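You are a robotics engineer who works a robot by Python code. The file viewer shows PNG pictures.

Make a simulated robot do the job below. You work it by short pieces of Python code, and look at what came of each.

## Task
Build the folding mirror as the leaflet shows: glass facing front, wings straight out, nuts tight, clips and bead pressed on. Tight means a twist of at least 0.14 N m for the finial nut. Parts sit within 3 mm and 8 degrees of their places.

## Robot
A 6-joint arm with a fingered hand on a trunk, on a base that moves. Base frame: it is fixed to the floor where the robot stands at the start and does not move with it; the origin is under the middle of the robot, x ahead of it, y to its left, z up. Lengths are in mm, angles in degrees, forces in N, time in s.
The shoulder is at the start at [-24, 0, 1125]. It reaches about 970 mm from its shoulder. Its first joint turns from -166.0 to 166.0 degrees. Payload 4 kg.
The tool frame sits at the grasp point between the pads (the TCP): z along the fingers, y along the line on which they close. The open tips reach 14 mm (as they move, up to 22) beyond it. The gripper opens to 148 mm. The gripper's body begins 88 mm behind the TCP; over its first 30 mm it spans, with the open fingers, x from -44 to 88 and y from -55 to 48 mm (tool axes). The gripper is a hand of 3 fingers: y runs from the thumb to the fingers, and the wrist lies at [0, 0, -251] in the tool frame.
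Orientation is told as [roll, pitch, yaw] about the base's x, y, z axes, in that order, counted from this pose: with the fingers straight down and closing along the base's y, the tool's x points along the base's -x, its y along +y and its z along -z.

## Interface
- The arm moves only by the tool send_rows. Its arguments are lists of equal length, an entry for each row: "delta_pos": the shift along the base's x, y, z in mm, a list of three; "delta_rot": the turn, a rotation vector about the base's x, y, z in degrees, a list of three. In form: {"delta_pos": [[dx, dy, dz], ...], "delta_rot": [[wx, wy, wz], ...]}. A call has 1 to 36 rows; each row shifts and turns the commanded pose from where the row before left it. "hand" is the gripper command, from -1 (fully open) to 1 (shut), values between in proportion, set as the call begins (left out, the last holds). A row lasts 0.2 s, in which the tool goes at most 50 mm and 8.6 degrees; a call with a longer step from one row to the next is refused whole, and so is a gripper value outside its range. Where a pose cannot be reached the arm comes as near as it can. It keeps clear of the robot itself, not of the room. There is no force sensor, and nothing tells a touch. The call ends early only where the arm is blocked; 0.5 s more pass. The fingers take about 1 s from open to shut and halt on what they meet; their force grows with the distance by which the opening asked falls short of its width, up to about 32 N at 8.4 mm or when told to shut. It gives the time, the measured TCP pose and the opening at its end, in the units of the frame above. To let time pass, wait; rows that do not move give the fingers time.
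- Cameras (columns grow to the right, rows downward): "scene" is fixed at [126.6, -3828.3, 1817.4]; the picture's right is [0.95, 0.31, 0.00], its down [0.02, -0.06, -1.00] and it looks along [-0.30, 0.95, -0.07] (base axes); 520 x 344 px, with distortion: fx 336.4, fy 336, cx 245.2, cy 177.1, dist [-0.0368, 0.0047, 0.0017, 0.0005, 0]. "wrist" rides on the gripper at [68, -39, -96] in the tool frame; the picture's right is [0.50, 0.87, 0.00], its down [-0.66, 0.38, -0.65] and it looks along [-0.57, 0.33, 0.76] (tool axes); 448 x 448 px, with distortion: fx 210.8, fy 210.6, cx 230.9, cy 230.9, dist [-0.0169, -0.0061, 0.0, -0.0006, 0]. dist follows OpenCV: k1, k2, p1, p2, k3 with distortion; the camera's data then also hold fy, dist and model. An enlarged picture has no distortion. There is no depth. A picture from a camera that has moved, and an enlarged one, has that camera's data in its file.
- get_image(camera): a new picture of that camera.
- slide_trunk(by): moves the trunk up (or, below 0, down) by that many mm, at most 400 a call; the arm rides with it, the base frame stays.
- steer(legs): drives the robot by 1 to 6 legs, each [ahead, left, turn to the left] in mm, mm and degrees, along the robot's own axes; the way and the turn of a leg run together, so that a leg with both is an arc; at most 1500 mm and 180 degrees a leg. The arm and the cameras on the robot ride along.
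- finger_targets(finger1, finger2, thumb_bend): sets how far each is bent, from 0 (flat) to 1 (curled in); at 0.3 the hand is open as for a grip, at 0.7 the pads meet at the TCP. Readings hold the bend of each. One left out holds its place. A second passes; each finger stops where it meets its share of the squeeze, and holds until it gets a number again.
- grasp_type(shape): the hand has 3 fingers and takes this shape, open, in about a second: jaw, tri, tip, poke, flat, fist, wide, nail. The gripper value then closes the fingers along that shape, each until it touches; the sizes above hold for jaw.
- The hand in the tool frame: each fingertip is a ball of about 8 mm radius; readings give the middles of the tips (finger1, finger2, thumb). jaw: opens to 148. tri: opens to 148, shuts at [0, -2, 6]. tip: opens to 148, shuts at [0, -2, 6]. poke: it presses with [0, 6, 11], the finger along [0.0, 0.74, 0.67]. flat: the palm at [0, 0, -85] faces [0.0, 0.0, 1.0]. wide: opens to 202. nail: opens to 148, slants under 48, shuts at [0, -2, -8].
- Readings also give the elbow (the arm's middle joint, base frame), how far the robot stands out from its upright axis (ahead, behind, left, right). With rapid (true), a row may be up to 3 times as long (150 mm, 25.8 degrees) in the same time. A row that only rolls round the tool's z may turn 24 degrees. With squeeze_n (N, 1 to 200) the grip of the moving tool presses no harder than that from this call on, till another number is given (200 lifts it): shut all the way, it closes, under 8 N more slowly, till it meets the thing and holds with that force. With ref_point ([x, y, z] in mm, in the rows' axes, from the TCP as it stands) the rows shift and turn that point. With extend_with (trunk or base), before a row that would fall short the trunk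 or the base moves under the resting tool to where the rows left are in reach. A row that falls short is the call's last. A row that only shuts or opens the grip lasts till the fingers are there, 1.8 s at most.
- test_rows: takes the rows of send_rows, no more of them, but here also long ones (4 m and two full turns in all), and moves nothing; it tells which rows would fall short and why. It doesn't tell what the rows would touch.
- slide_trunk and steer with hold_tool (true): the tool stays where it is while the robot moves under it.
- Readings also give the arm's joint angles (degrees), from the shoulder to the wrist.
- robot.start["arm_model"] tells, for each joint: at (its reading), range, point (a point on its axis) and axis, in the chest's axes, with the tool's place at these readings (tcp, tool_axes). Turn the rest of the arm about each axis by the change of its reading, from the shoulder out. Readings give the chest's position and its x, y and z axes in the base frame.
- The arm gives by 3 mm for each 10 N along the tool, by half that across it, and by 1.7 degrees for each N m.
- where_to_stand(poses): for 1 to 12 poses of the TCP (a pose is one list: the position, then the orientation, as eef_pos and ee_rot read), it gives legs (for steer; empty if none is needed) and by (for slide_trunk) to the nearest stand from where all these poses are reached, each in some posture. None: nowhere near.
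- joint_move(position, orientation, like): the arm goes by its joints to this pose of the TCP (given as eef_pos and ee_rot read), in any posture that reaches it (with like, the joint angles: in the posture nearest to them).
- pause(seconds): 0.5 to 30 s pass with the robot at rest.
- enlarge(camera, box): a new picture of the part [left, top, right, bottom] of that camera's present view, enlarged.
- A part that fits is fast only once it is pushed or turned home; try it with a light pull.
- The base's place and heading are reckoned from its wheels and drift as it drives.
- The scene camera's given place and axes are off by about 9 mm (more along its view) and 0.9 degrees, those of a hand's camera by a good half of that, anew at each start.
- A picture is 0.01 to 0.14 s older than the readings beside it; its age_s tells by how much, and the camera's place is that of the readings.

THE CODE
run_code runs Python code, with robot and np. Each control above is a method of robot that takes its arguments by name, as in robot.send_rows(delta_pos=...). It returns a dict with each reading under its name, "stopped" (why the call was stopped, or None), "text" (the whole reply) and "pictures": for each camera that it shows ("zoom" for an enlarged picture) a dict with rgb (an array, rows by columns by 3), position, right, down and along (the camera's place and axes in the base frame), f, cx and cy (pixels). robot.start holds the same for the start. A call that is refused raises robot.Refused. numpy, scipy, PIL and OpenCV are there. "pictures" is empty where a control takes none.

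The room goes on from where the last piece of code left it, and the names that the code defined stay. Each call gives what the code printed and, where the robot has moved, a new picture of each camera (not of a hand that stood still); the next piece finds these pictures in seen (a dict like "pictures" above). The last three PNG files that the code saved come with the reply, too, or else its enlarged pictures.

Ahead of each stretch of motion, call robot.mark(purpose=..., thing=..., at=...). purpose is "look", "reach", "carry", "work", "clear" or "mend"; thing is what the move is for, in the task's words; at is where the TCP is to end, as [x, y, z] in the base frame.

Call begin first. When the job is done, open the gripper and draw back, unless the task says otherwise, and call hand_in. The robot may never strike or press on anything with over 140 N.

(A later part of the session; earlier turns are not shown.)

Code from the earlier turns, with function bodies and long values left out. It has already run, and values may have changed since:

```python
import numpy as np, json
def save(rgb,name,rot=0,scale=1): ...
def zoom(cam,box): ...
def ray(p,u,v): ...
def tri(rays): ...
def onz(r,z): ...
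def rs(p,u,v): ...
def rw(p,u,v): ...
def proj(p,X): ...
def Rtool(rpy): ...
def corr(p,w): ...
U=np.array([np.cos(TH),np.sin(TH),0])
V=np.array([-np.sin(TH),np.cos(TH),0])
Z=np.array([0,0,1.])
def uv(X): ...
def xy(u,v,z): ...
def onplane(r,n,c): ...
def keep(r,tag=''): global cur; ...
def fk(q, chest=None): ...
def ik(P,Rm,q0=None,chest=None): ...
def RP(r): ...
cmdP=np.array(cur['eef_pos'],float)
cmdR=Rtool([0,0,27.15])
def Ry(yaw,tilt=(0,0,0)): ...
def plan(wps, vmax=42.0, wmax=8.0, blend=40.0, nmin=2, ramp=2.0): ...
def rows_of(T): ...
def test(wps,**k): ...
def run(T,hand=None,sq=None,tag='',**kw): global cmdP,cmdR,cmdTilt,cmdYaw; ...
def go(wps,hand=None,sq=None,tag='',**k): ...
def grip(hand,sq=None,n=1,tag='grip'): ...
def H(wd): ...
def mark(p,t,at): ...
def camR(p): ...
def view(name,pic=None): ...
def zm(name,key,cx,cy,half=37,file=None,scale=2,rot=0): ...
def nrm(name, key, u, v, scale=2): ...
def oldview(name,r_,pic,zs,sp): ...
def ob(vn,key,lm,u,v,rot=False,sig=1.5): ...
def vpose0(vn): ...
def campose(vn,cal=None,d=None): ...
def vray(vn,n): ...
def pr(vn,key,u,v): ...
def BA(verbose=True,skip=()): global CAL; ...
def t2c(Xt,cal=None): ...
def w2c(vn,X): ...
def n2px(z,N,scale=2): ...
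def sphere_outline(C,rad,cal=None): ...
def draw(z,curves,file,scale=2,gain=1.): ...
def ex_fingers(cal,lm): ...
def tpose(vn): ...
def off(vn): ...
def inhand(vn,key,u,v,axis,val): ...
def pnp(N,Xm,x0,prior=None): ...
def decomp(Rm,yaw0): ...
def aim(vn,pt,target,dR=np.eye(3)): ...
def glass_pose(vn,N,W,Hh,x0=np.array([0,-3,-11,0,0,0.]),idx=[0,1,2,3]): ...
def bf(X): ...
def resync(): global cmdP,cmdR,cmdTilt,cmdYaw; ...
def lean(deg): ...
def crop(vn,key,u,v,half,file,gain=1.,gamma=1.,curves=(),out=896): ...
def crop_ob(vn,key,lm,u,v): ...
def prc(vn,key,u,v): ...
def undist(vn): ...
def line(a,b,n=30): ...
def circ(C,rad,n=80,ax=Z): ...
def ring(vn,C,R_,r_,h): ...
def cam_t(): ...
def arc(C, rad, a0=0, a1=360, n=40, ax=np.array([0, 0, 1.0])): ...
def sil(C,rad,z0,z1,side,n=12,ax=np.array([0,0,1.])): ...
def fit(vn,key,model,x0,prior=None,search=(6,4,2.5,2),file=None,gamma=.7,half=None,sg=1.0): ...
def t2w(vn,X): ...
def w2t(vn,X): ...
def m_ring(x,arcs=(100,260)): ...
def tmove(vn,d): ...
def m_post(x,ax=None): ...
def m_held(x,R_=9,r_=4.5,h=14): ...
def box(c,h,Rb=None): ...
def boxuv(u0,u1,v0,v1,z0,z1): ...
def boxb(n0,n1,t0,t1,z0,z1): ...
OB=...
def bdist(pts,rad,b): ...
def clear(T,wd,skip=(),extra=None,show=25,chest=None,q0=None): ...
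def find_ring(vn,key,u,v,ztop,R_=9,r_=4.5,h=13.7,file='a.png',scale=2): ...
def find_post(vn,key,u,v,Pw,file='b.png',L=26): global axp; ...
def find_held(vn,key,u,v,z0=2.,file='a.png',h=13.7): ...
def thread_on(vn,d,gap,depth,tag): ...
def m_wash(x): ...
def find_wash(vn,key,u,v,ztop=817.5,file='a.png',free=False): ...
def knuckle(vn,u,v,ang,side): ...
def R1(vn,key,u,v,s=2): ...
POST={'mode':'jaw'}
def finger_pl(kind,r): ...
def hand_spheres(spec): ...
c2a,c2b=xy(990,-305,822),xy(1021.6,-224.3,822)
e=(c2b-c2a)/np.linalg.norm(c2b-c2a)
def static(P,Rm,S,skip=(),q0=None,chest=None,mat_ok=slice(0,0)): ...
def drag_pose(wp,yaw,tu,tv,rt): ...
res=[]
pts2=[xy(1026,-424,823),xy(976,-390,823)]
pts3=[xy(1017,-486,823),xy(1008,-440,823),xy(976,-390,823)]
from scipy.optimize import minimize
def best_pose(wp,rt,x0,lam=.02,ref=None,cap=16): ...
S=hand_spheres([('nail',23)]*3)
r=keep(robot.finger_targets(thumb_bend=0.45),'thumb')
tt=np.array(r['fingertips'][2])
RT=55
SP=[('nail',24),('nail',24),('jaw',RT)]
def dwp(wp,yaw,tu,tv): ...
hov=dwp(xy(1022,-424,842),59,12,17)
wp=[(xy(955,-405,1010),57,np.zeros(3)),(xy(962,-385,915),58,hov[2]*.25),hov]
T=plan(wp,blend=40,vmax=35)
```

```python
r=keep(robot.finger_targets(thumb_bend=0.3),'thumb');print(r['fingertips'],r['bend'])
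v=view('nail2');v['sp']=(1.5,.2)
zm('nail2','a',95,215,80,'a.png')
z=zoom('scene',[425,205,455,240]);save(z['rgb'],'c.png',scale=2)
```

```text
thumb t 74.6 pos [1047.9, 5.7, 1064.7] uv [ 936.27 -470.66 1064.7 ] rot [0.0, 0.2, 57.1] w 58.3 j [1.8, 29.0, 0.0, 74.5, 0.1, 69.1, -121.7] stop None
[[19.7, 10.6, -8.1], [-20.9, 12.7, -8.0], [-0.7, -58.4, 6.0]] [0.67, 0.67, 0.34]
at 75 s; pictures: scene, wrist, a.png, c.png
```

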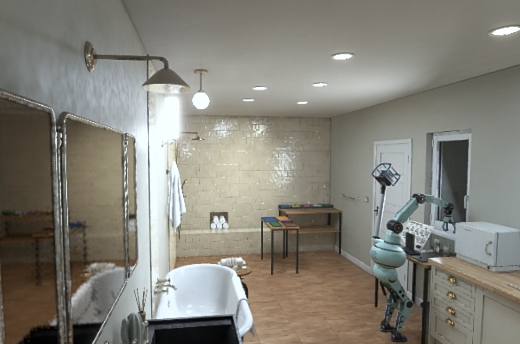

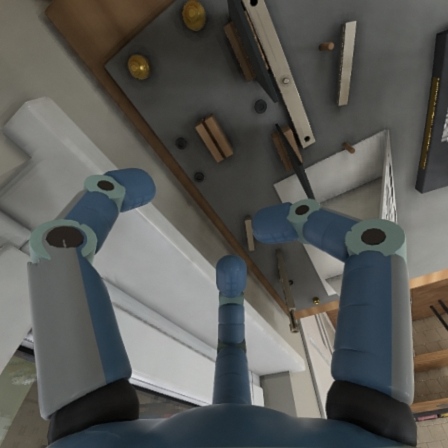

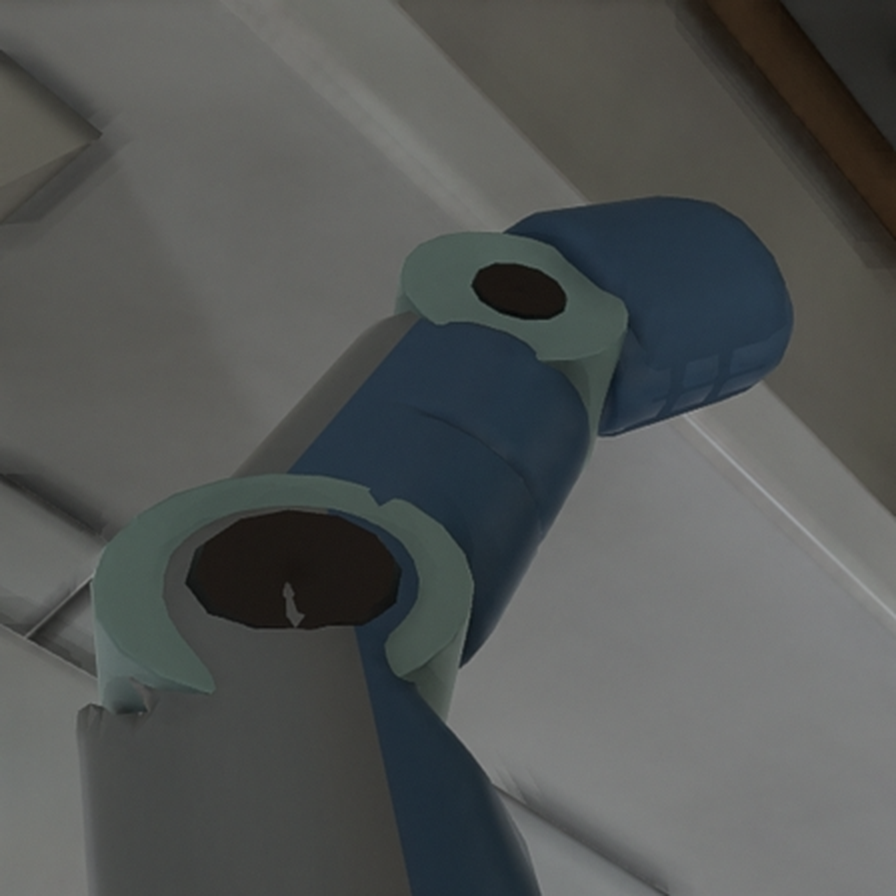

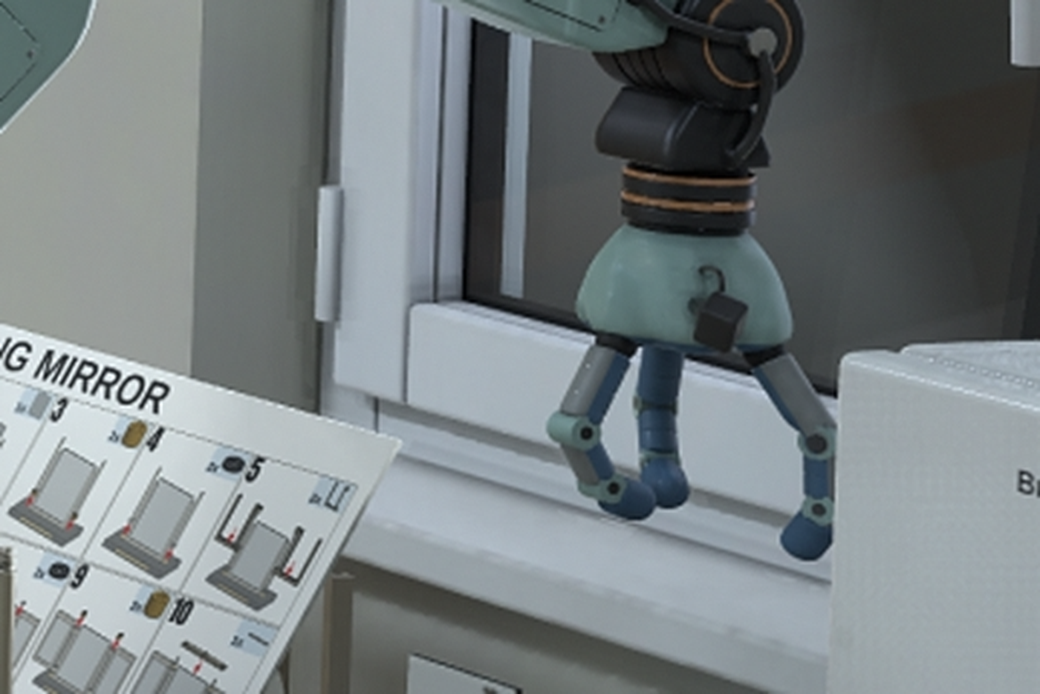

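```python
print(knuckle('nail2',65,236,270,1),knuckle('nail2',105,186,270,1))
_fp=finger_pl
def finger_pl(kind,r):
    if kind=='out': return [(35,-88,12),(65.5,-51,13),(66,-19,12),(59,5,9.5)]
    return _fp(kind,r)
RT=58.4;SP=[('nail',24),('nail',24),('out',RT)]
hov=dwp(xy(1024,-424,840),59,10,15)
wp=[(xy(968,-410,1030),57,np.zeros(3)),(xy(970,-385,915),58,hov[2]*.15),hov]
T=plan(wp,blend=30,vmax=35);clear(T,SP)
r=run(T,tag='over wa2');print(cur['fingertips'])
v=view('wa2_over');v['sp']=(1.5,.2)
zm('wa2_over','a',140,175,45,'a.png')
```

```text
[ 65.68 -50.75] [ 66.84 -20.12]
clearance {'sill': (10.7, 9.0, 'body'), 'gA': (15.3, 6.5, 'finger')} rows 10 | q min [  -5.   29.    0.   69.   -0.   37. -139.] max [   2.   48.    0.   79.   25.   69. -116.]
over wa2 t 77.1 pos [1054.8, 114.3, 852.4] uv [ 991.72 -377.03  852.4 ] rot [7.5, -16.3, 57.7] w 80.7 j [-0.9, 47.9, 0.0, 79.2, 24.5, 37.2, -139.2] stop None
   err(meas-cmd) uv [ 0.36 -0.03 -0.75] rot [-0.14 -0.06 -0.24] chest [488.5, -261.1, 1129.4]
[[19.9, 10.6, -8.6], [-20.9, 12.7, -8.0], [0.6, -80.9, 6.5]]
at 77 s; pictures: scene, wrist, a.png
```

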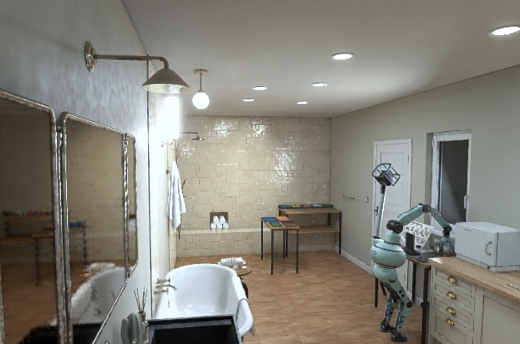

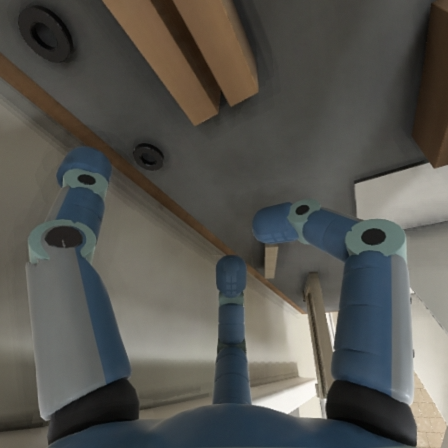

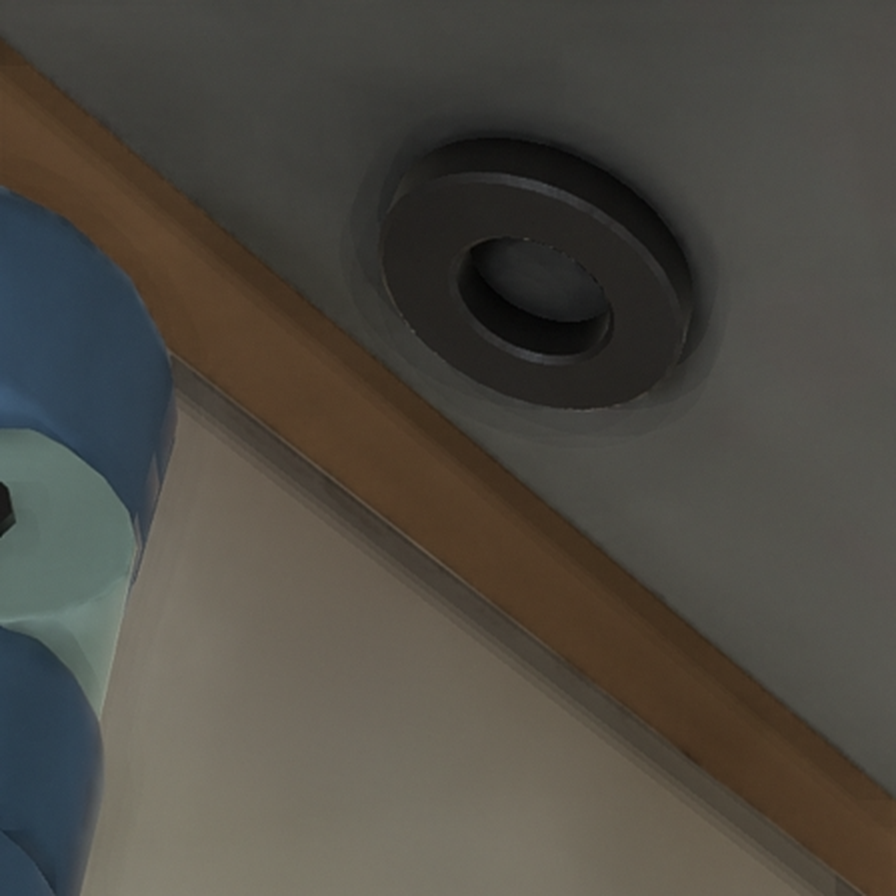

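```python
r=keep(robot.finger_targets(thumb_bend=0.45),'thumb');print(r['fingertips'],r['bend'])
WR,WH=9.0,3.6
def m_wash(x):
    C=x[:3];R_,r_,h=x[3:6];ax=axw
    return [arc(C+.3*ax,R_,95,265,30,ax),arc(C+(h-.3)*ax,R_,-75,75,30,ax),arc(C+.3*ax,r_,-60,60,16,ax),arc(C+(h-.3)*ax,r_,130,230,16,ax)]
def find_wash(vn,key,u,v,ztop=817.5,file='a.png'):
    global axw
    axw=tpose(vn)[0].T@(-Z);C0=w2t(vn,onz(pr(vn,key,u,v),ztop))
    x,rms=fit(vn,key,m_wash,np.r_[C0,WR,4.5,WH],prior=lambda x:[((x[:3]-C0)@axw)*6,(x[3]-WR)*60,(x[5]-WH)*10],file=file,search=(5,3,2,1.5))
    print('washer',x,'rms',round(rms,2),'world',uv(t2w(vn,x[:3])));return x
xw=find_wash('wa2_over','a',535,295)
v=view('wa2_over2');v['sp']=(1.5,.2)
zm('wa2_over2','a',140,175,45,'b.png')
```

```text
thumb t 78.4 pos [1054.7, 114.2, 852.5] uv [ 991.59 -377.07  852.5 ] rot [7.6, -16.4, 57.5] w 71.5 j [-0.9, 47.8, 0.0, 79.3, 24.5, 37.2, -139.2] stop None
[[19.9, 10.6, -8.6], [-20.9, 12.7, -8.0], [0.7, -70.6, 7.1]] [0.67, 0.67, 0.35]
washer [  5.31 -61.12  27.22   9.     4.57   3.96] rms 0.45 world [1025.62 -423.52  817.52]
at 78 s; pictures: scene, wrist, a.png, b.png
```

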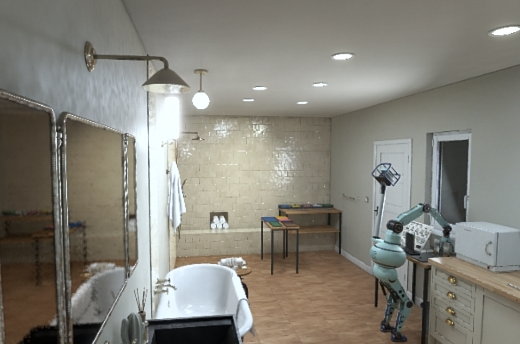

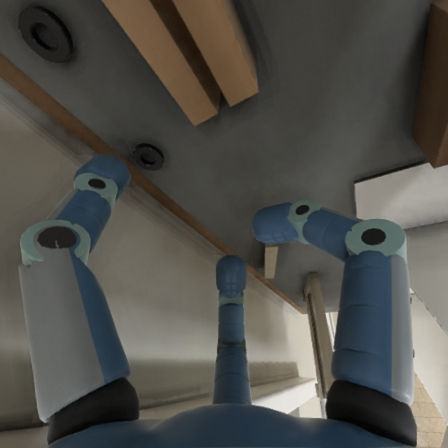

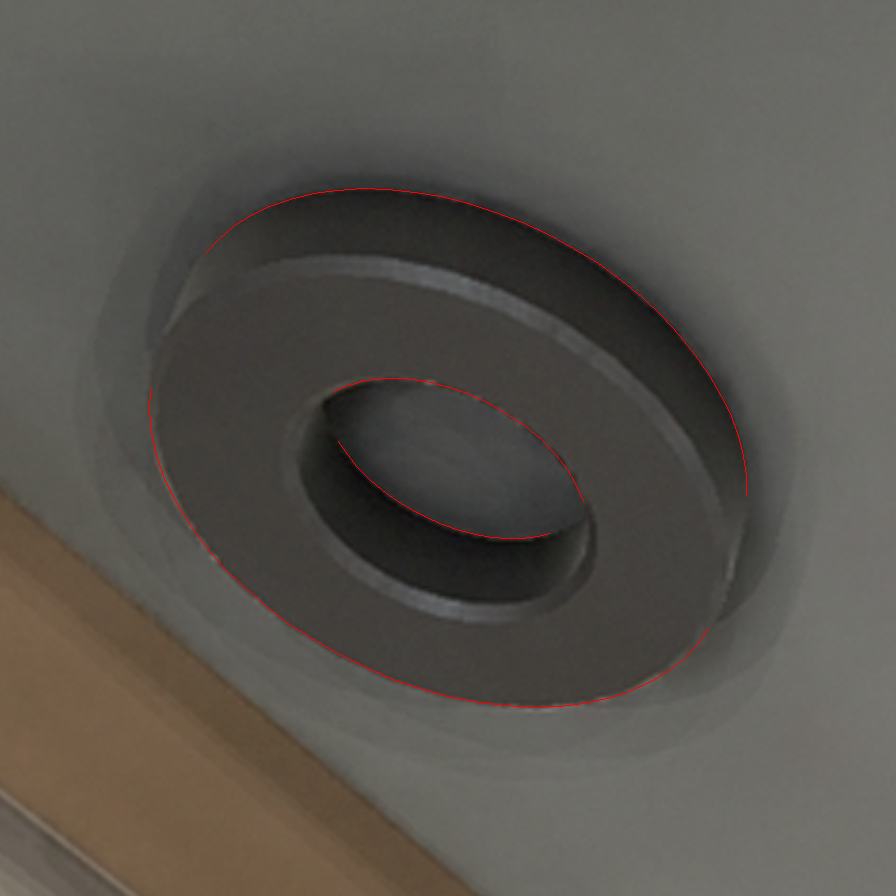

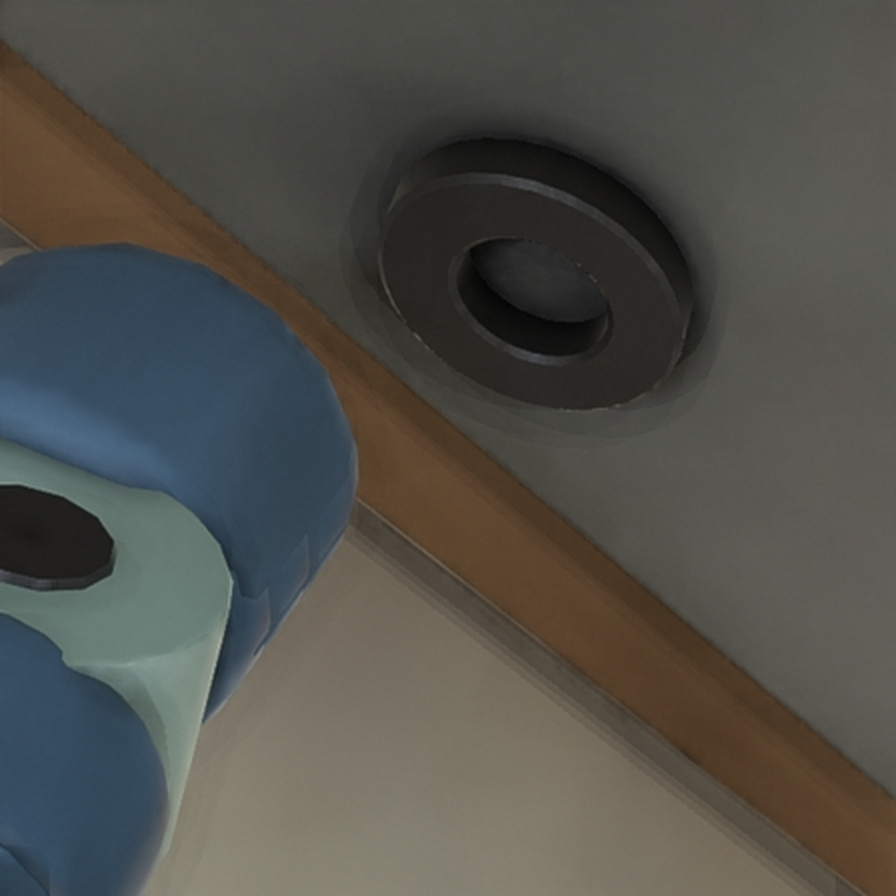

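```python
r=keep(robot.pause(seconds=1.5),'wait');print(r['fingertips'],r['bend'])
WH=4.0
v=view('wa2_over3');v['sp']=(1.5,.2)
zm('wa2_over3','a',135,175,45,'b.png')
```

```text
wait t 79.9 pos [1054.7, 114.2, 852.5] uv [ 991.59 -377.07  852.5 ] rot [7.6, -16.4, 57.5] w 58.8 j [-0.9, 47.8, 0.0, 79.3, 24.5, 37.2, -139.1] stop None
[[19.9, 10.6, -8.6], [-20.9, 12.7, -8.0], [-0.1, -58.5, 7.4]] [0.67, 0.67, 0.36]
at 80 s; pictures: scene, wrist, b.png
```

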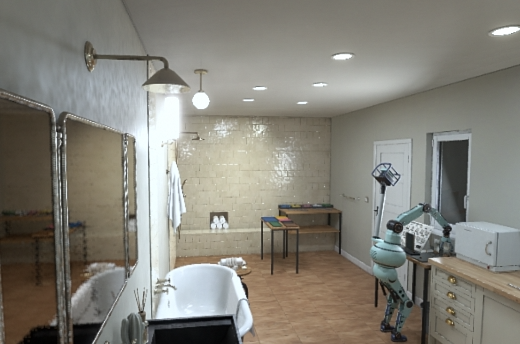

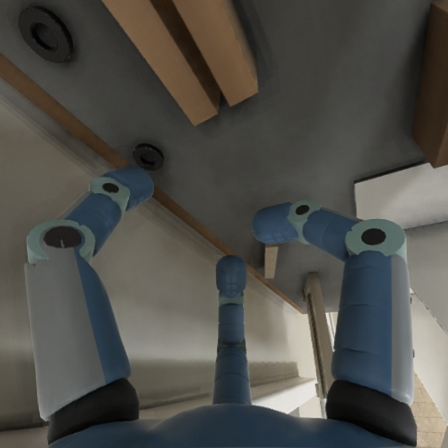

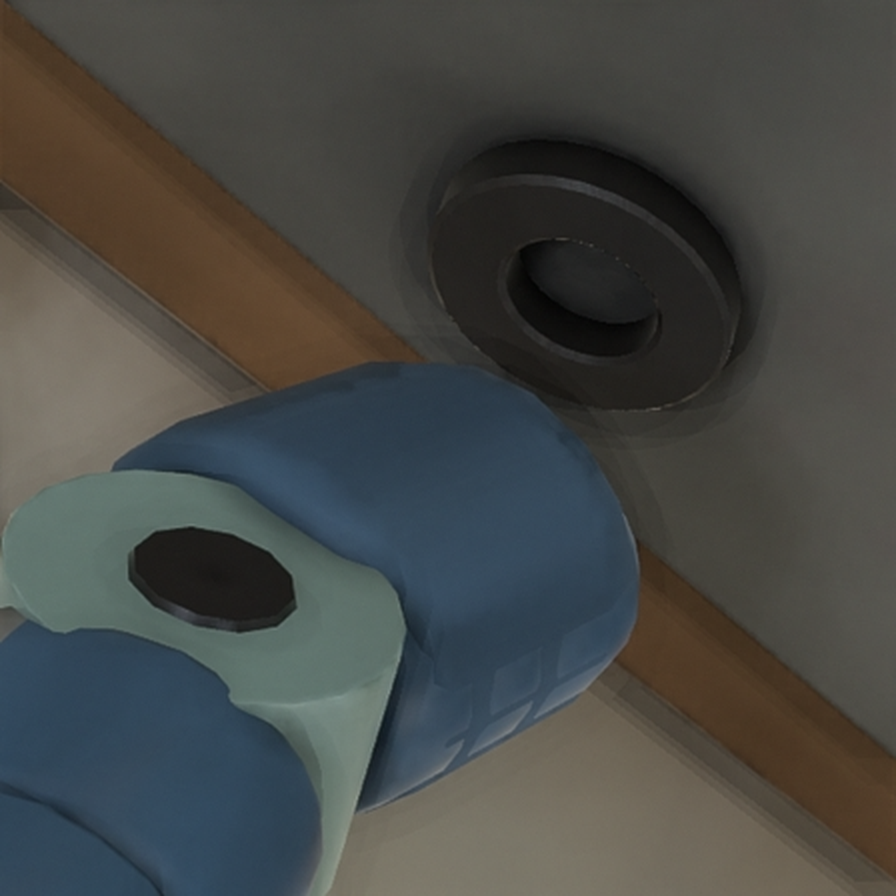

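```python
vn='wa2_over3'
xw=find_wash(vn,'a',585,296,ztop=818);W2w=t2w(vn,xw[:3])
TT=np.array([0,-58,7.4])
w_=aim(vn,TT,W2w*[1,1,0]+Z*822.5)
mark('work','washer',w_[0])
T=plan([(w_[0]+Z*8,w_[1],w_[2]),w_],vmax=6,blend=4,ramp=1);clear(T,SP)
r=run(T,tag='press wa2');print(cur['fingertips'])
v=view('wa2_press');v['sp']=(1.5,.2)
zm('wa2_press','a',130,175,45,'b.png')
```

```text
washer [  5.59 -61.07  26.71   9.     4.53   3.84] rms 0.44 world [1025.12 -423.83  817.98]
clearance {'sill': (11.4, 0.0, 'body')} rows 4 | q min [  -1.   48.    0.   79.   25.   36. -140.] max [  -1.   49.    0.   79.   25.   37. -139.]
press wa2 t 81.2 pos [1056.0, 113.2, 835.8] uv [ 992.29 -378.55  835.8 ] rot [7.6, -16.4, 57.5] w 53.4 j [-0.9, 49.5, 0.0, 79.0, 25.3, 36.0, -140.2] stop None
   err(meas-cmd) uv [ 0.54 -1.19 -1.54] rot [-0.   -0.03 -0.41] chest [488.5, -261.0, 1129.4]
[[19.9, 10.6, -8.6], [-20.9, 12.7, -8.0], [-0.3, -53.2, 4.3]]
at 81 s; pictures: scene, wrist, a.png, b.png
```

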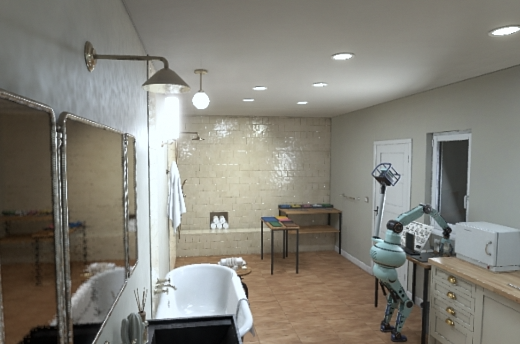

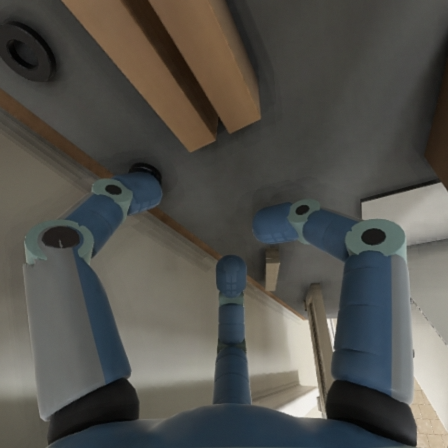

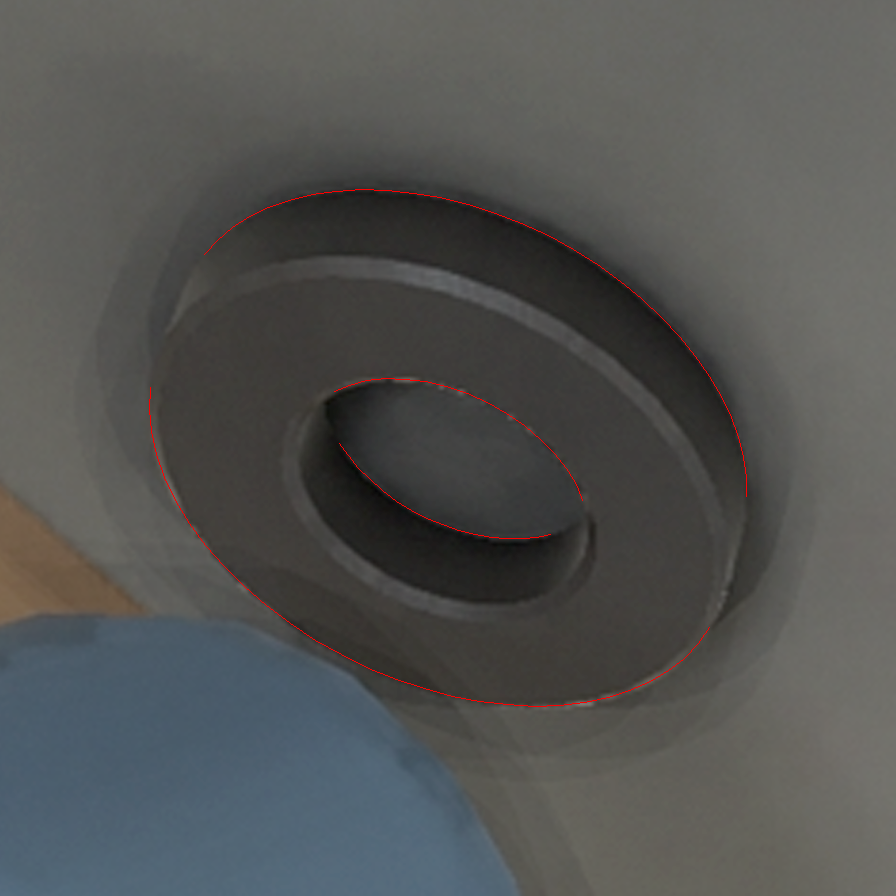

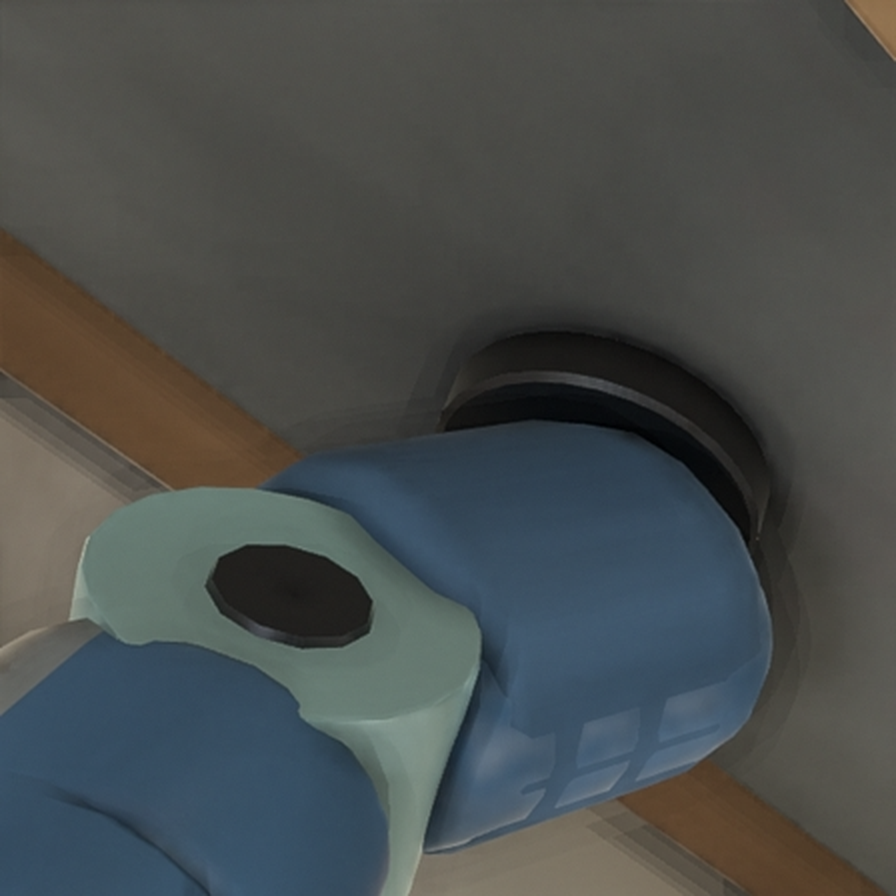

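```python
vn='wa2_press'
print('tip world',uv(t2w(vn,np.array(cur['fingertips'][2]))),'washer',uv(W2w))
OFF=off(vn);print(uv(OFF))
def dwp2(u,v,z,yaw,tu,tv):
    t=tu*V*-1+tv*U;Rm=Ry(yaw,t);return (xy(u,v,z)-Rm@TT-OFF,yaw,t)
print(uv(cmdP+OFF+cmdR@TT))
wp=[dwp2(1007,-412,821.5,57,5,12)]
T=plan(wp,vmax=7,wmax=2,ramp=1.5);clear(T,SP)
r=run(T,tag='drag 1');print(cur['fingertips'])
v=view('wa2_d1');v['sp']=(1.5,.2)
zm('wa2_d1','a',130,175,45,'b.png')
print('tip world',uv(t2w('wa2_d1',np.array(cur['fingertips'][2]))))
```

```text
tip world [1021.84 -421.89  825.39] washer [1025.12 -423.83  817.98]
[ 0.56 -1.38 -1.19]
[1024.98 -425.04  821.72]
clearance {'sill': (16.8, 0.0, 'body'), 'gA': (17.4, 6.0, 'finger'), 'rackC': (22.0, 6.0, 'finger')} rows 6 | q min [  -3.   49.    0.   77.   17.   36. -140.] max [  -1.   50.    0.   79.   25.   41. -129.]
drag 1 t 82.9 pos [1035.3, 118.7, 835.7] uv [ 976.35 -364.25  835.7 ] rot [8.0, -10.4, 56.3] w 46.3 j [-3.4, 49.9, 0.0, 76.9, 17.2, 41.2, -129.0] stop None
   err(meas-cmd) uv [-0.1  -1.49 -2.12] rot [ 0.1  -0.04  0.02] chest [488.5, -261.1, 1129.4]
[[19.9, 10.6, -8.6], [-20.9, 12.7, -8.0], [-0.1, -45.6, -0.6]]
tip world [1000.3  -402.86  831.07]
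at 83 s; pictures: scene, wrist, b.png
```

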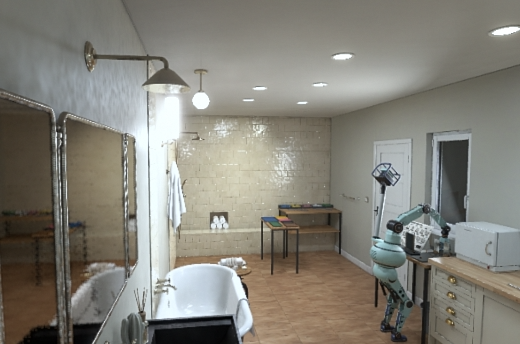

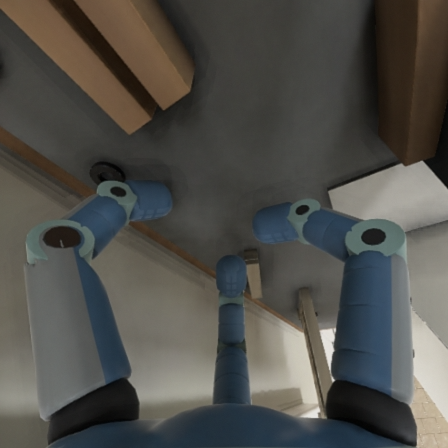

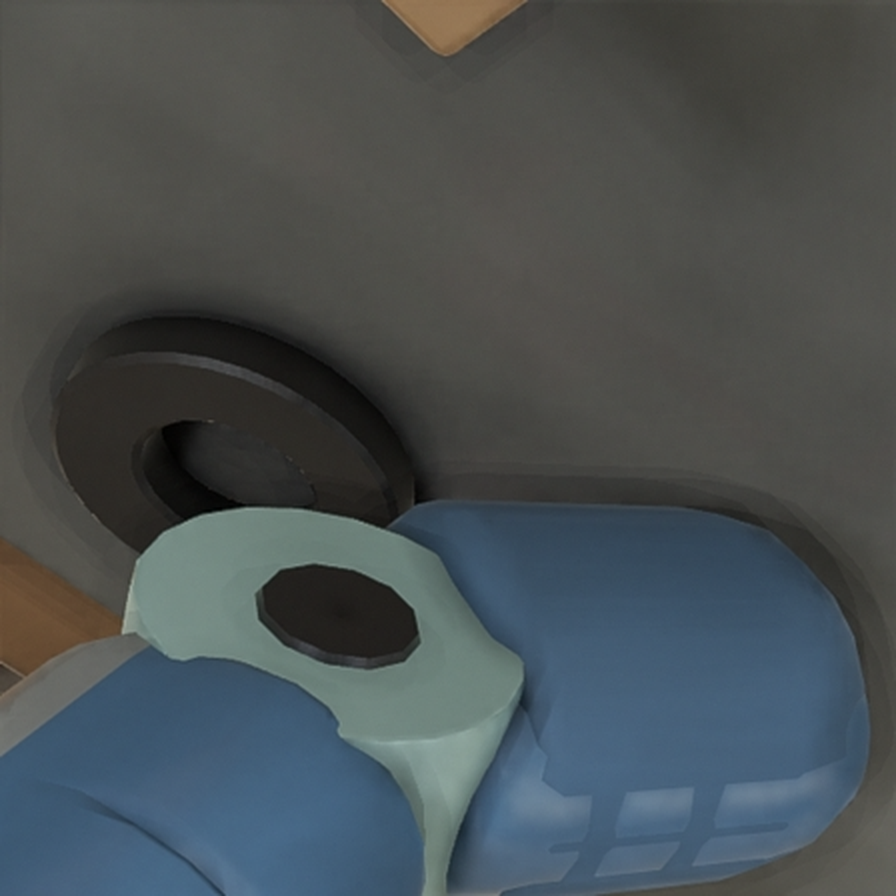

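```python
xw=find_wash('wa2_d1','a',228,474,ztop=818);W2w=t2w('wa2_d1',xw[:3])
u_,v_,_=uv(W2w)
w_=dwp2(u_,v_,835,59,10,15)
mark('mend','washer',w_[0])
r=go([(cmdP+Z*8,None),w_],vmax=12,wmax=3,blend=6,tag='over wa2')
r=keep(robot.finger_targets(thumb_bend=0.35),'thumb');print(r['fingertips'],r['bend'])
r=keep(robot.pause(seconds=1.5),'wait');print(r['fingertips'],r['bend'])
v=view('wa2_over4');v['sp']=(1.5,.2)
zm('wa2_over4','a',135,175,45,'b.png')
```

```text
washer [ -7.61 -75.73   9.99   8.86   4.57   4.7 ] rms 0.39 world [1022.92 -422.7   817.98]
over wa2 t 84.6 pos [1052.8, 115.1, 850.8] uv [ 990.31 -375.41  850.8 ] rot [7.7, -16.1, 57.9] w 39.6 j [-1.1, 48.0, 0.0, 79.2, 24.2, 37.4, -139.0] stop None
   err(meas-cmd) uv [ 0.61 -0.39  0.19] rot [-0.2   0.21  0.02] chest [488.5, -261.0, 1129.4]
thumb t 85.9 pos [1052.7, 115.0, 850.6] uv [ 990.17 -375.45  850.6 ] rot [7.7, -16.0, 57.9] w 65.1 j [-1.1, 48.0, 0.0, 79.2, 24.2, 37.4, -138.9] stop None
[[19.9, 10.6, -8.6], [-20.9, 12.7, -8.0], [0.0, -65.0, 3.6]] [0.67, 0.67, 0.36]
wait t 87.4 pos [1052.7, 115.0, 850.6] uv [ 990.17 -375.45  850.6 ] rot [7.7, -16.0, 57.9] w 72.3 j [-1.1, 48.0, 0.0, 79.2, 24.2, 37.4, -138.9] stop None
[[19.9, 10.6, -8.6], [-20.9, 12.7, -8.0], [-0.6, -72.5, 6.3]] [0.67, 0.67, 0.35]
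at 87 s; pictures: scene, wrist, a.png, b.png
```

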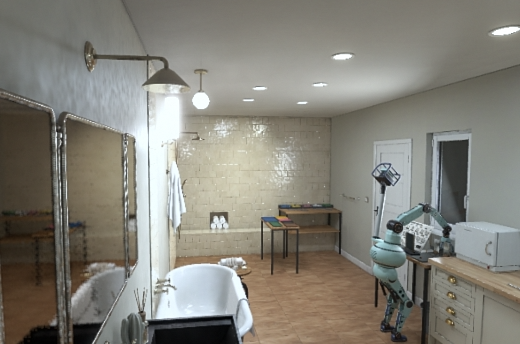

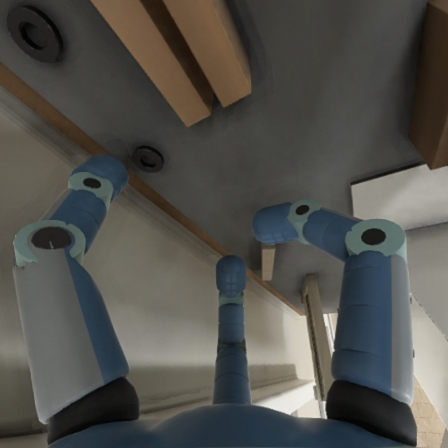

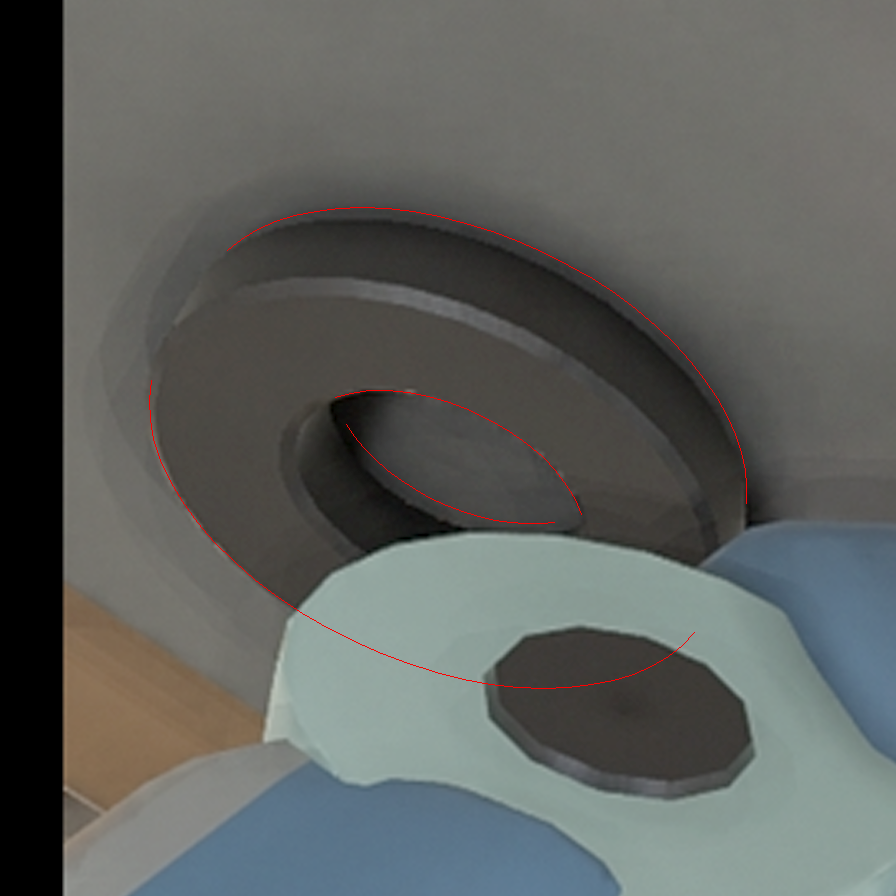

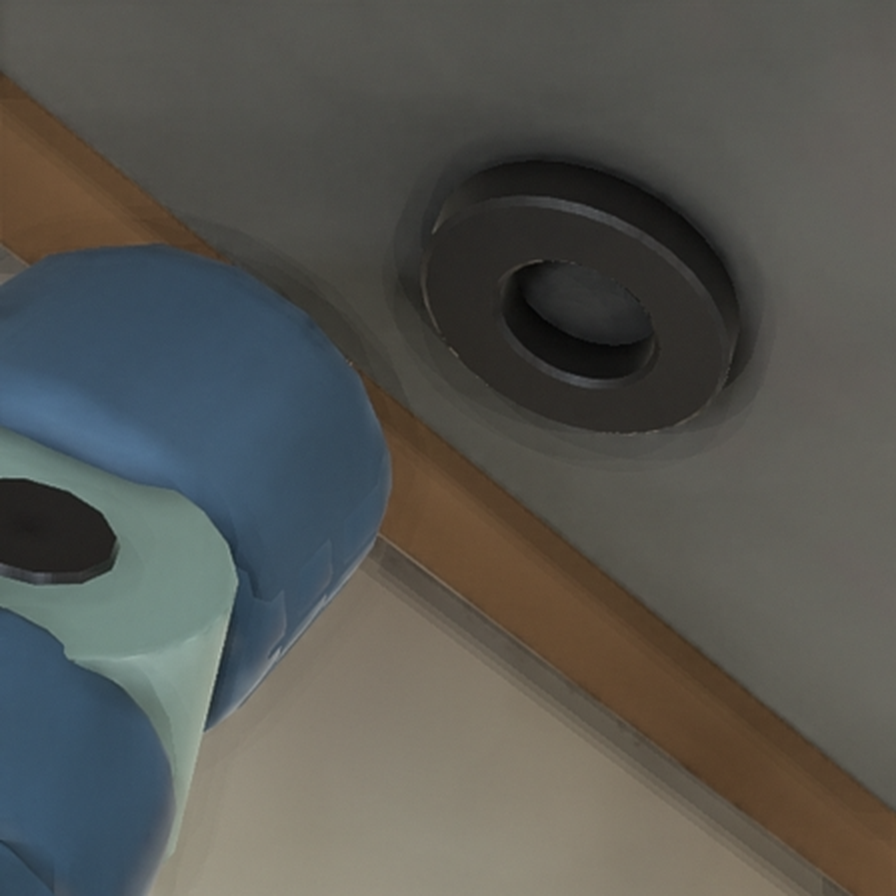

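```python
vn='wa2_over4'
print(knuckle(vn,51,238,270,1),knuckle(vn,92,183,270,1))
def finger_pl(kind,r):
    if kind=='out': return [(35,-88,12),(70,-54,13),(74,-22,12),(72.5,5,9.5)]
    return _fp(kind,r)
RT=72.5;SP=[('nail',24),('nail',24),('out',RT)];TT=np.array([0,-72.5,6.3])
xw=find_wash(vn,'a',578,320,ztop=818);W2w=t2w(vn,xw[:3])
def best_pose(wp,x0,lam=.1,ref=None,cap=14):
    S=hand_spheres(SP);ref=np.array(x0 if ref is None else ref,float)
    def g(x):
        P,Rm,_=drag_pose(wp,*x,RT);return static(P,Rm,S,q0=[0,50,0,70,0,50,-110],mat_ok=slice(41,45)),P
    s=minimize(lambda x:-min(cap,g(x)[0][0])+lam*np.linalg.norm(x-ref),x0,method='Nelder-Mead',options=dict(initial_simplex=np.vstack([x0,x0+np.diag([12,5,8])]),maxfev=120))
    d,P=g(s.x);return s.x,round(d[0],1),d[1],uv(P)
for wp in[xy(1023,-423,823),xy(1000,-403,823),xy(978,-388,823),xy(1017,-486,823),xy(1008,-462,823),xy(1003,-438,823)]:
    print(' ',uv(wp),*best_pose(wp,np.array([50.,2,14]),ref=[55,5,15]))
```

```text
[ 68.27 -53.07] [ 71.27 -21.58]
washer [  5.12 -60.62  24.69   9.01   4.59   3.97] rms 0.42 world [1022.62 -422.04  818.05]
  [1023. -423.  823.] [55.84  6.67 14.85] 14.0 sill [ 986.62 -362.62  840.98]
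  [1000. -403.  823.] [53.19  2.31 14.25] 14.0 gA [ 967.47 -341.26  843.54]
  [ 978. -388.  823.] [54.8  -8.72 13.78] 14.0 gA [ 946.64 -327.75  849.05]
  [1017. -486.  823.] [51.71  6.79 22.49] 14.0 sill [ 984.71 -426.73  850.15]
  [1008. -462.  823.] [54.94  4.94 15.  ] 14.0 gA [ 972.93 -401.3   842.44]
  [1003. -438.  823.] [56.51 -2.64 14.68] 13.4 rackC [ 967.97 -378.7   846.41]
at 87 s; pictures: a.png
```

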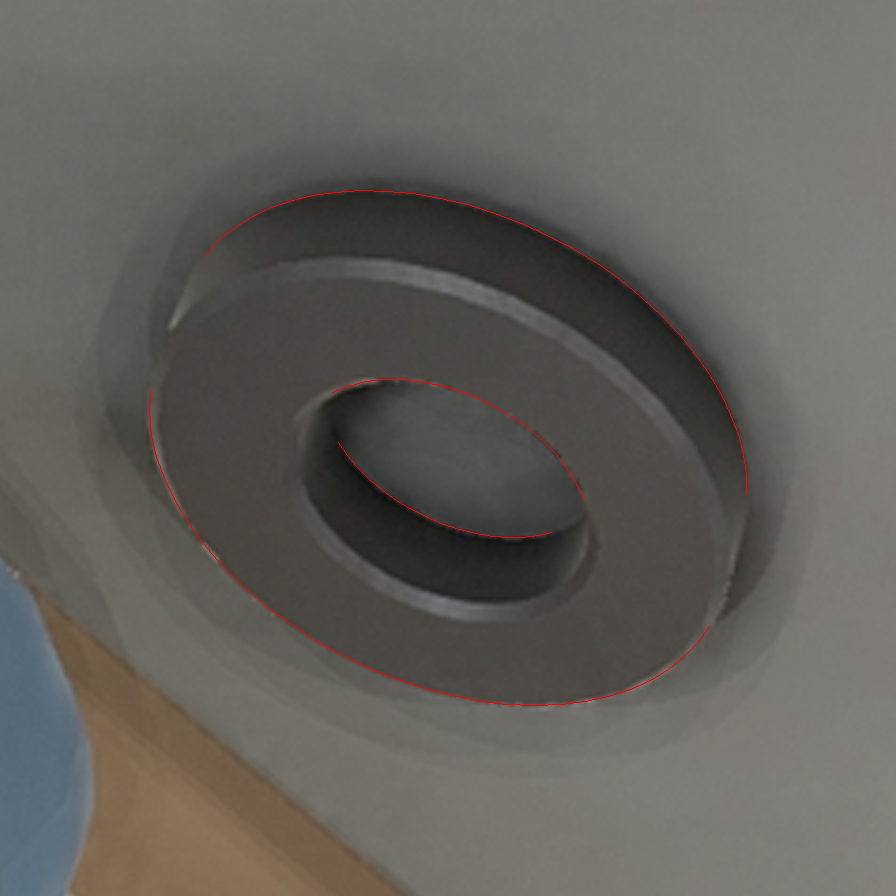

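```python
OFF=(off(vn)+off('wa2_press')+off('wa2_d1'))/3*[1,1,0]+Z*-1.3;print(uv(OFF))
u_,v_,_=uv(W2w)
w0_=dwp2(u_,v_,831,56,7,15);w1_=dwp2(u_,v_,822,56,7,15)
mark('work','washer',dwp2(978,-388,822,55,-8.5,14)[0])
T=plan([w0_,w1_],vmax=6,wmax=2,blend=3,ramp=1);clear(T,SP)
r=run(T,tag='press wa2');print(cur['fingertips'])
T=plan([dwp2(1005,-408,822,54,3,14.5)],vmax=7,wmax=2,ramp=1.5);clear(T,SP)
r=run(T,tag='drag 1');print(cur['fingertips'])
v=view('wa2_d2');v['sp']=(1.5,.2)
zm('wa2_d2','a',110,165,45,'b.png')
print('tip world',uv(t2w('wa2_d2',np.array(cur['fingertips'][2]))))
```

```text
[ 0.53 -0.98 -1.3 ]
clearance {'sill': (12.8, 3.5, 'body')} rows 6 | q min [  -2.   48.    0.   77.   22.   37. -139.] max [  -1.   50.    0.   80.   25.   41. -133.]
press wa2 t 89.0 pos [1042.5, 125.9, 840.7] uv [ 986.03 -361.11  840.7 ] rot [9.7, -13.2, 54.6] w 72.1 j [-2.5, 49.8, 0.0, 76.8, 22.2, 40.1, -132.5] stop None
   err(meas-cmd) uv [ 0.59 -0.22 -0.77] rot [-0.22 -0.09 -0.29] chest [488.4, -261.1, 1129.4]
[[19.9, 10.6, -8.6], [-20.9, 12.7, -8.0], [-0.6, -72.5, 6.3]]
clearance {'gA': (14.5, 5.0, 'finger'), 'sill': (15.5, 0.0, 'body'), 'rackC': (23.6, 5.0, 'finger')} rows 5 | q min [  -4.   50.    0.   76.   20.   40. -133.] max [  -2.   50.    0.   77.   23.   44. -127.]
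drag 1 t 90.7 pos [1022.6, 131.7, 843.3] uv [ 970.93 -346.91  843.3 ] rot [11.3, -9.4, 53.0] w 73.6 j [-4.0, 49.7, 0.0, 76.2, 19.7, 43.8, -126.7] stop None
   err(meas-cmd) uv [ 0.08 -1.06 -0.55] rot [-0.05 -0.41 -0.12] chest [488.4, -261.3, 1129.4]
[[19.9, 10.6, -8.6], [-20.9, 12.7, -8.0], [-0.4, -74.0, 6.2]]
tip world [1005.93 -409.32  823.29]
at 91 s; pictures: scene, wrist, b.png
```

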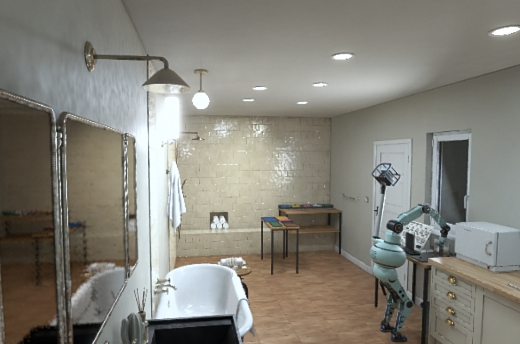

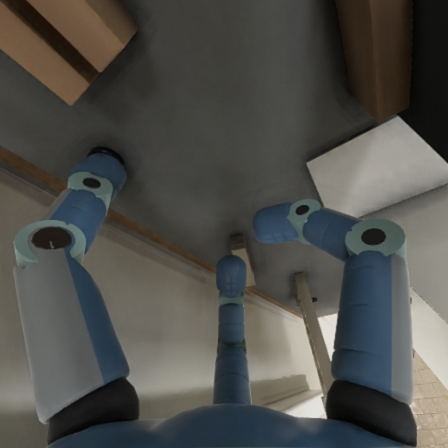

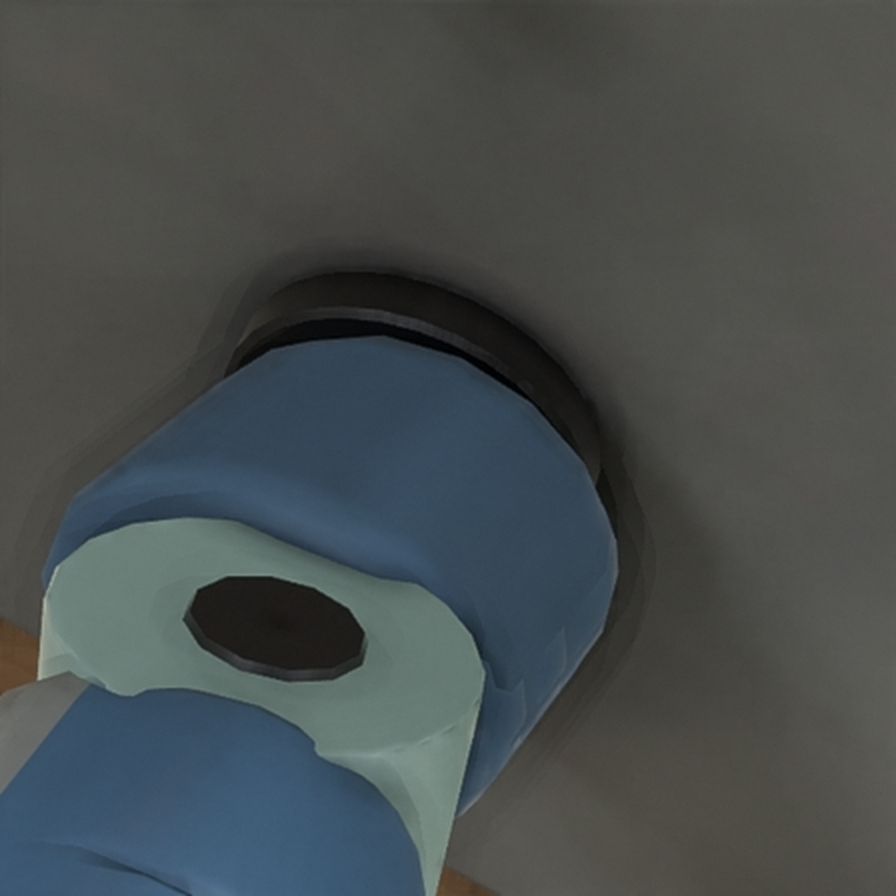

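```python
T=plan([dwp2(977,-386,822,55,-8.5,14)],vmax=9,wmax=3,ramp=1.5);clear(T,SP)
r=run(T,tag='drag 2');print(cur['fingertips'])
v=view('wa2_d3');v['sp']=(1.5,.2)
tw=t2w('wa2_d3',np.array(cur['fingertips'][2]));print('tip world',uv(tw))
POST['mode']='nail'
hov=(tw*[1,1,0]+Z*838-OFF,57,np.zeros(3))
mark('reach','washer',hov[0]-22*Z)
r=go([(cmdP+Z*14,None)],vmax=10,ramp=1,tag='lift')
T=plan([hov],vmax=12,wmax=3);clear(T,SP);clear(T,28)
r=run(T,hand=H(28),tag='over wa2');print(r['text'])
v=view('wa2_hov');v['sp']=(1.5,.2)
zm('wa2_hov','a',230,222,45,'b.png')
```

```text
clearance {'gA': (11.8, 3.0, 'finger'), 'sill': (21.2, 0.0, 'body'), 'rackC': (23.6, 0.0, 'finger'), 'clip2': (24.3, 2.5, 'finger')} rows 6 | q min [  -6.   50.    0.   68.   16.   44. -127.] max [  -4.   53.    0.   76.   20.   60. -121.]
drag 2 t 92.6 pos [989.2, 138.4, 850.5] uv [ 944.22 -325.77  850.5 ] rot [15.9, 0.7, 54.9] w 73.7 j [-6.0, 52.7, 0.0, 68.6, 16.1, 58.9, -120.8] stop None
   err(meas-cmd) uv [-0.67 -0.73  0.75] rot [-0.08 -0.5  -0.23] chest [488.4, -261.2, 1129.4]
[[19.9, 10.6, -8.6], [-20.9, 12.7, -8.0], [0.2, -74.2, 6.0]]
tip world [ 976.83 -387.45  825.29]
lift t 93.7 pos [989.5, 138.9, 862.2] uv [ 944.71 -325.46  862.2 ] rot [16.4, 0.8, 54.9] w 72.4 j [-5.9, 51.7, 0.0, 68.4, 16.3, 60.3, -120.7] stop None
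   err(meas-cmd) uv [-0.17 -0.42 -1.55] rot [ 0.13 -0.03 -0.23] chest [488.6, -261.0, 1129.4]
clearance {'gA': (7.8, 3.5, 'finger'), 'sill': (11.4, 9.0, 'body'), 'rackC': (13.0, 5.5, 'finger')} rows 9 | q min [  -6.   52.    0.   68.   -1.   50. -121.] max [  -6.   52.    0.   70.   16.   61. -113.]
clearance {'gA': (8.7, 3.5, 'finger'), 'sill': (11.4, 9.0, 'body'), 'rackC': (21.4, 9.0, 'finger')} rows 9 | q min [  -6.   52.    0.   68.   -1.   50. -121.] max [  -6.   52.    0.   70.   16.   61. -113.]
over wa2 t 96.0 pos [1046.0, 98.8, 837.8] uv [ 976.85 -386.84  837.8 ] rot [0.2, 0.0, 56.7] w 79.0 j [-5.7, 52.4, 0.0, 69.5, -0.7, 50.6, -113.3] stop None
   err(meas-cmd) uv [ 0.55 -0.36 -1.5 ] rot [ 0.11  0.17 -0.3 ] chest [488.6, -261.1, 1129.4]
t: 96.0
eef_pos: [1046.0, 98.8, 837.8]
ee_rot: [0.2, 0.0, 56.7]
gripper_width: 79.0
shape: nail
bend: [0.68, 0.68, 0.37]
fingertips: [[19.2, 11.1, -7.9], [-19.1, 11.7, -7.6], [0.4, -61.5, 6.0]]
joint angles: [-5.7, 52.4, 0.0, 69.5, -0.7, 50.6, -113.3]
elbow: [801.9, -62.8, 1278.2]
joints allow a turn about the tool's z of: [280.0, -60.0]
trunk travel left (down, up): [-275.0, 42.0]
robot x, y, heading: [535.8, -235.1, 27.4]
stands out: [656.0, 278.0, 331.0, 260.0]
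chest position: [488.6, -261.1, 1129.4]
chest axes: [[0.8812, 0.4539, -0.1323], [-0.4579, 0.889, 0.0], [0.1176, 0.0605, 0.9912]]
at 96 s; pictures: scene, wrist, b.png
```

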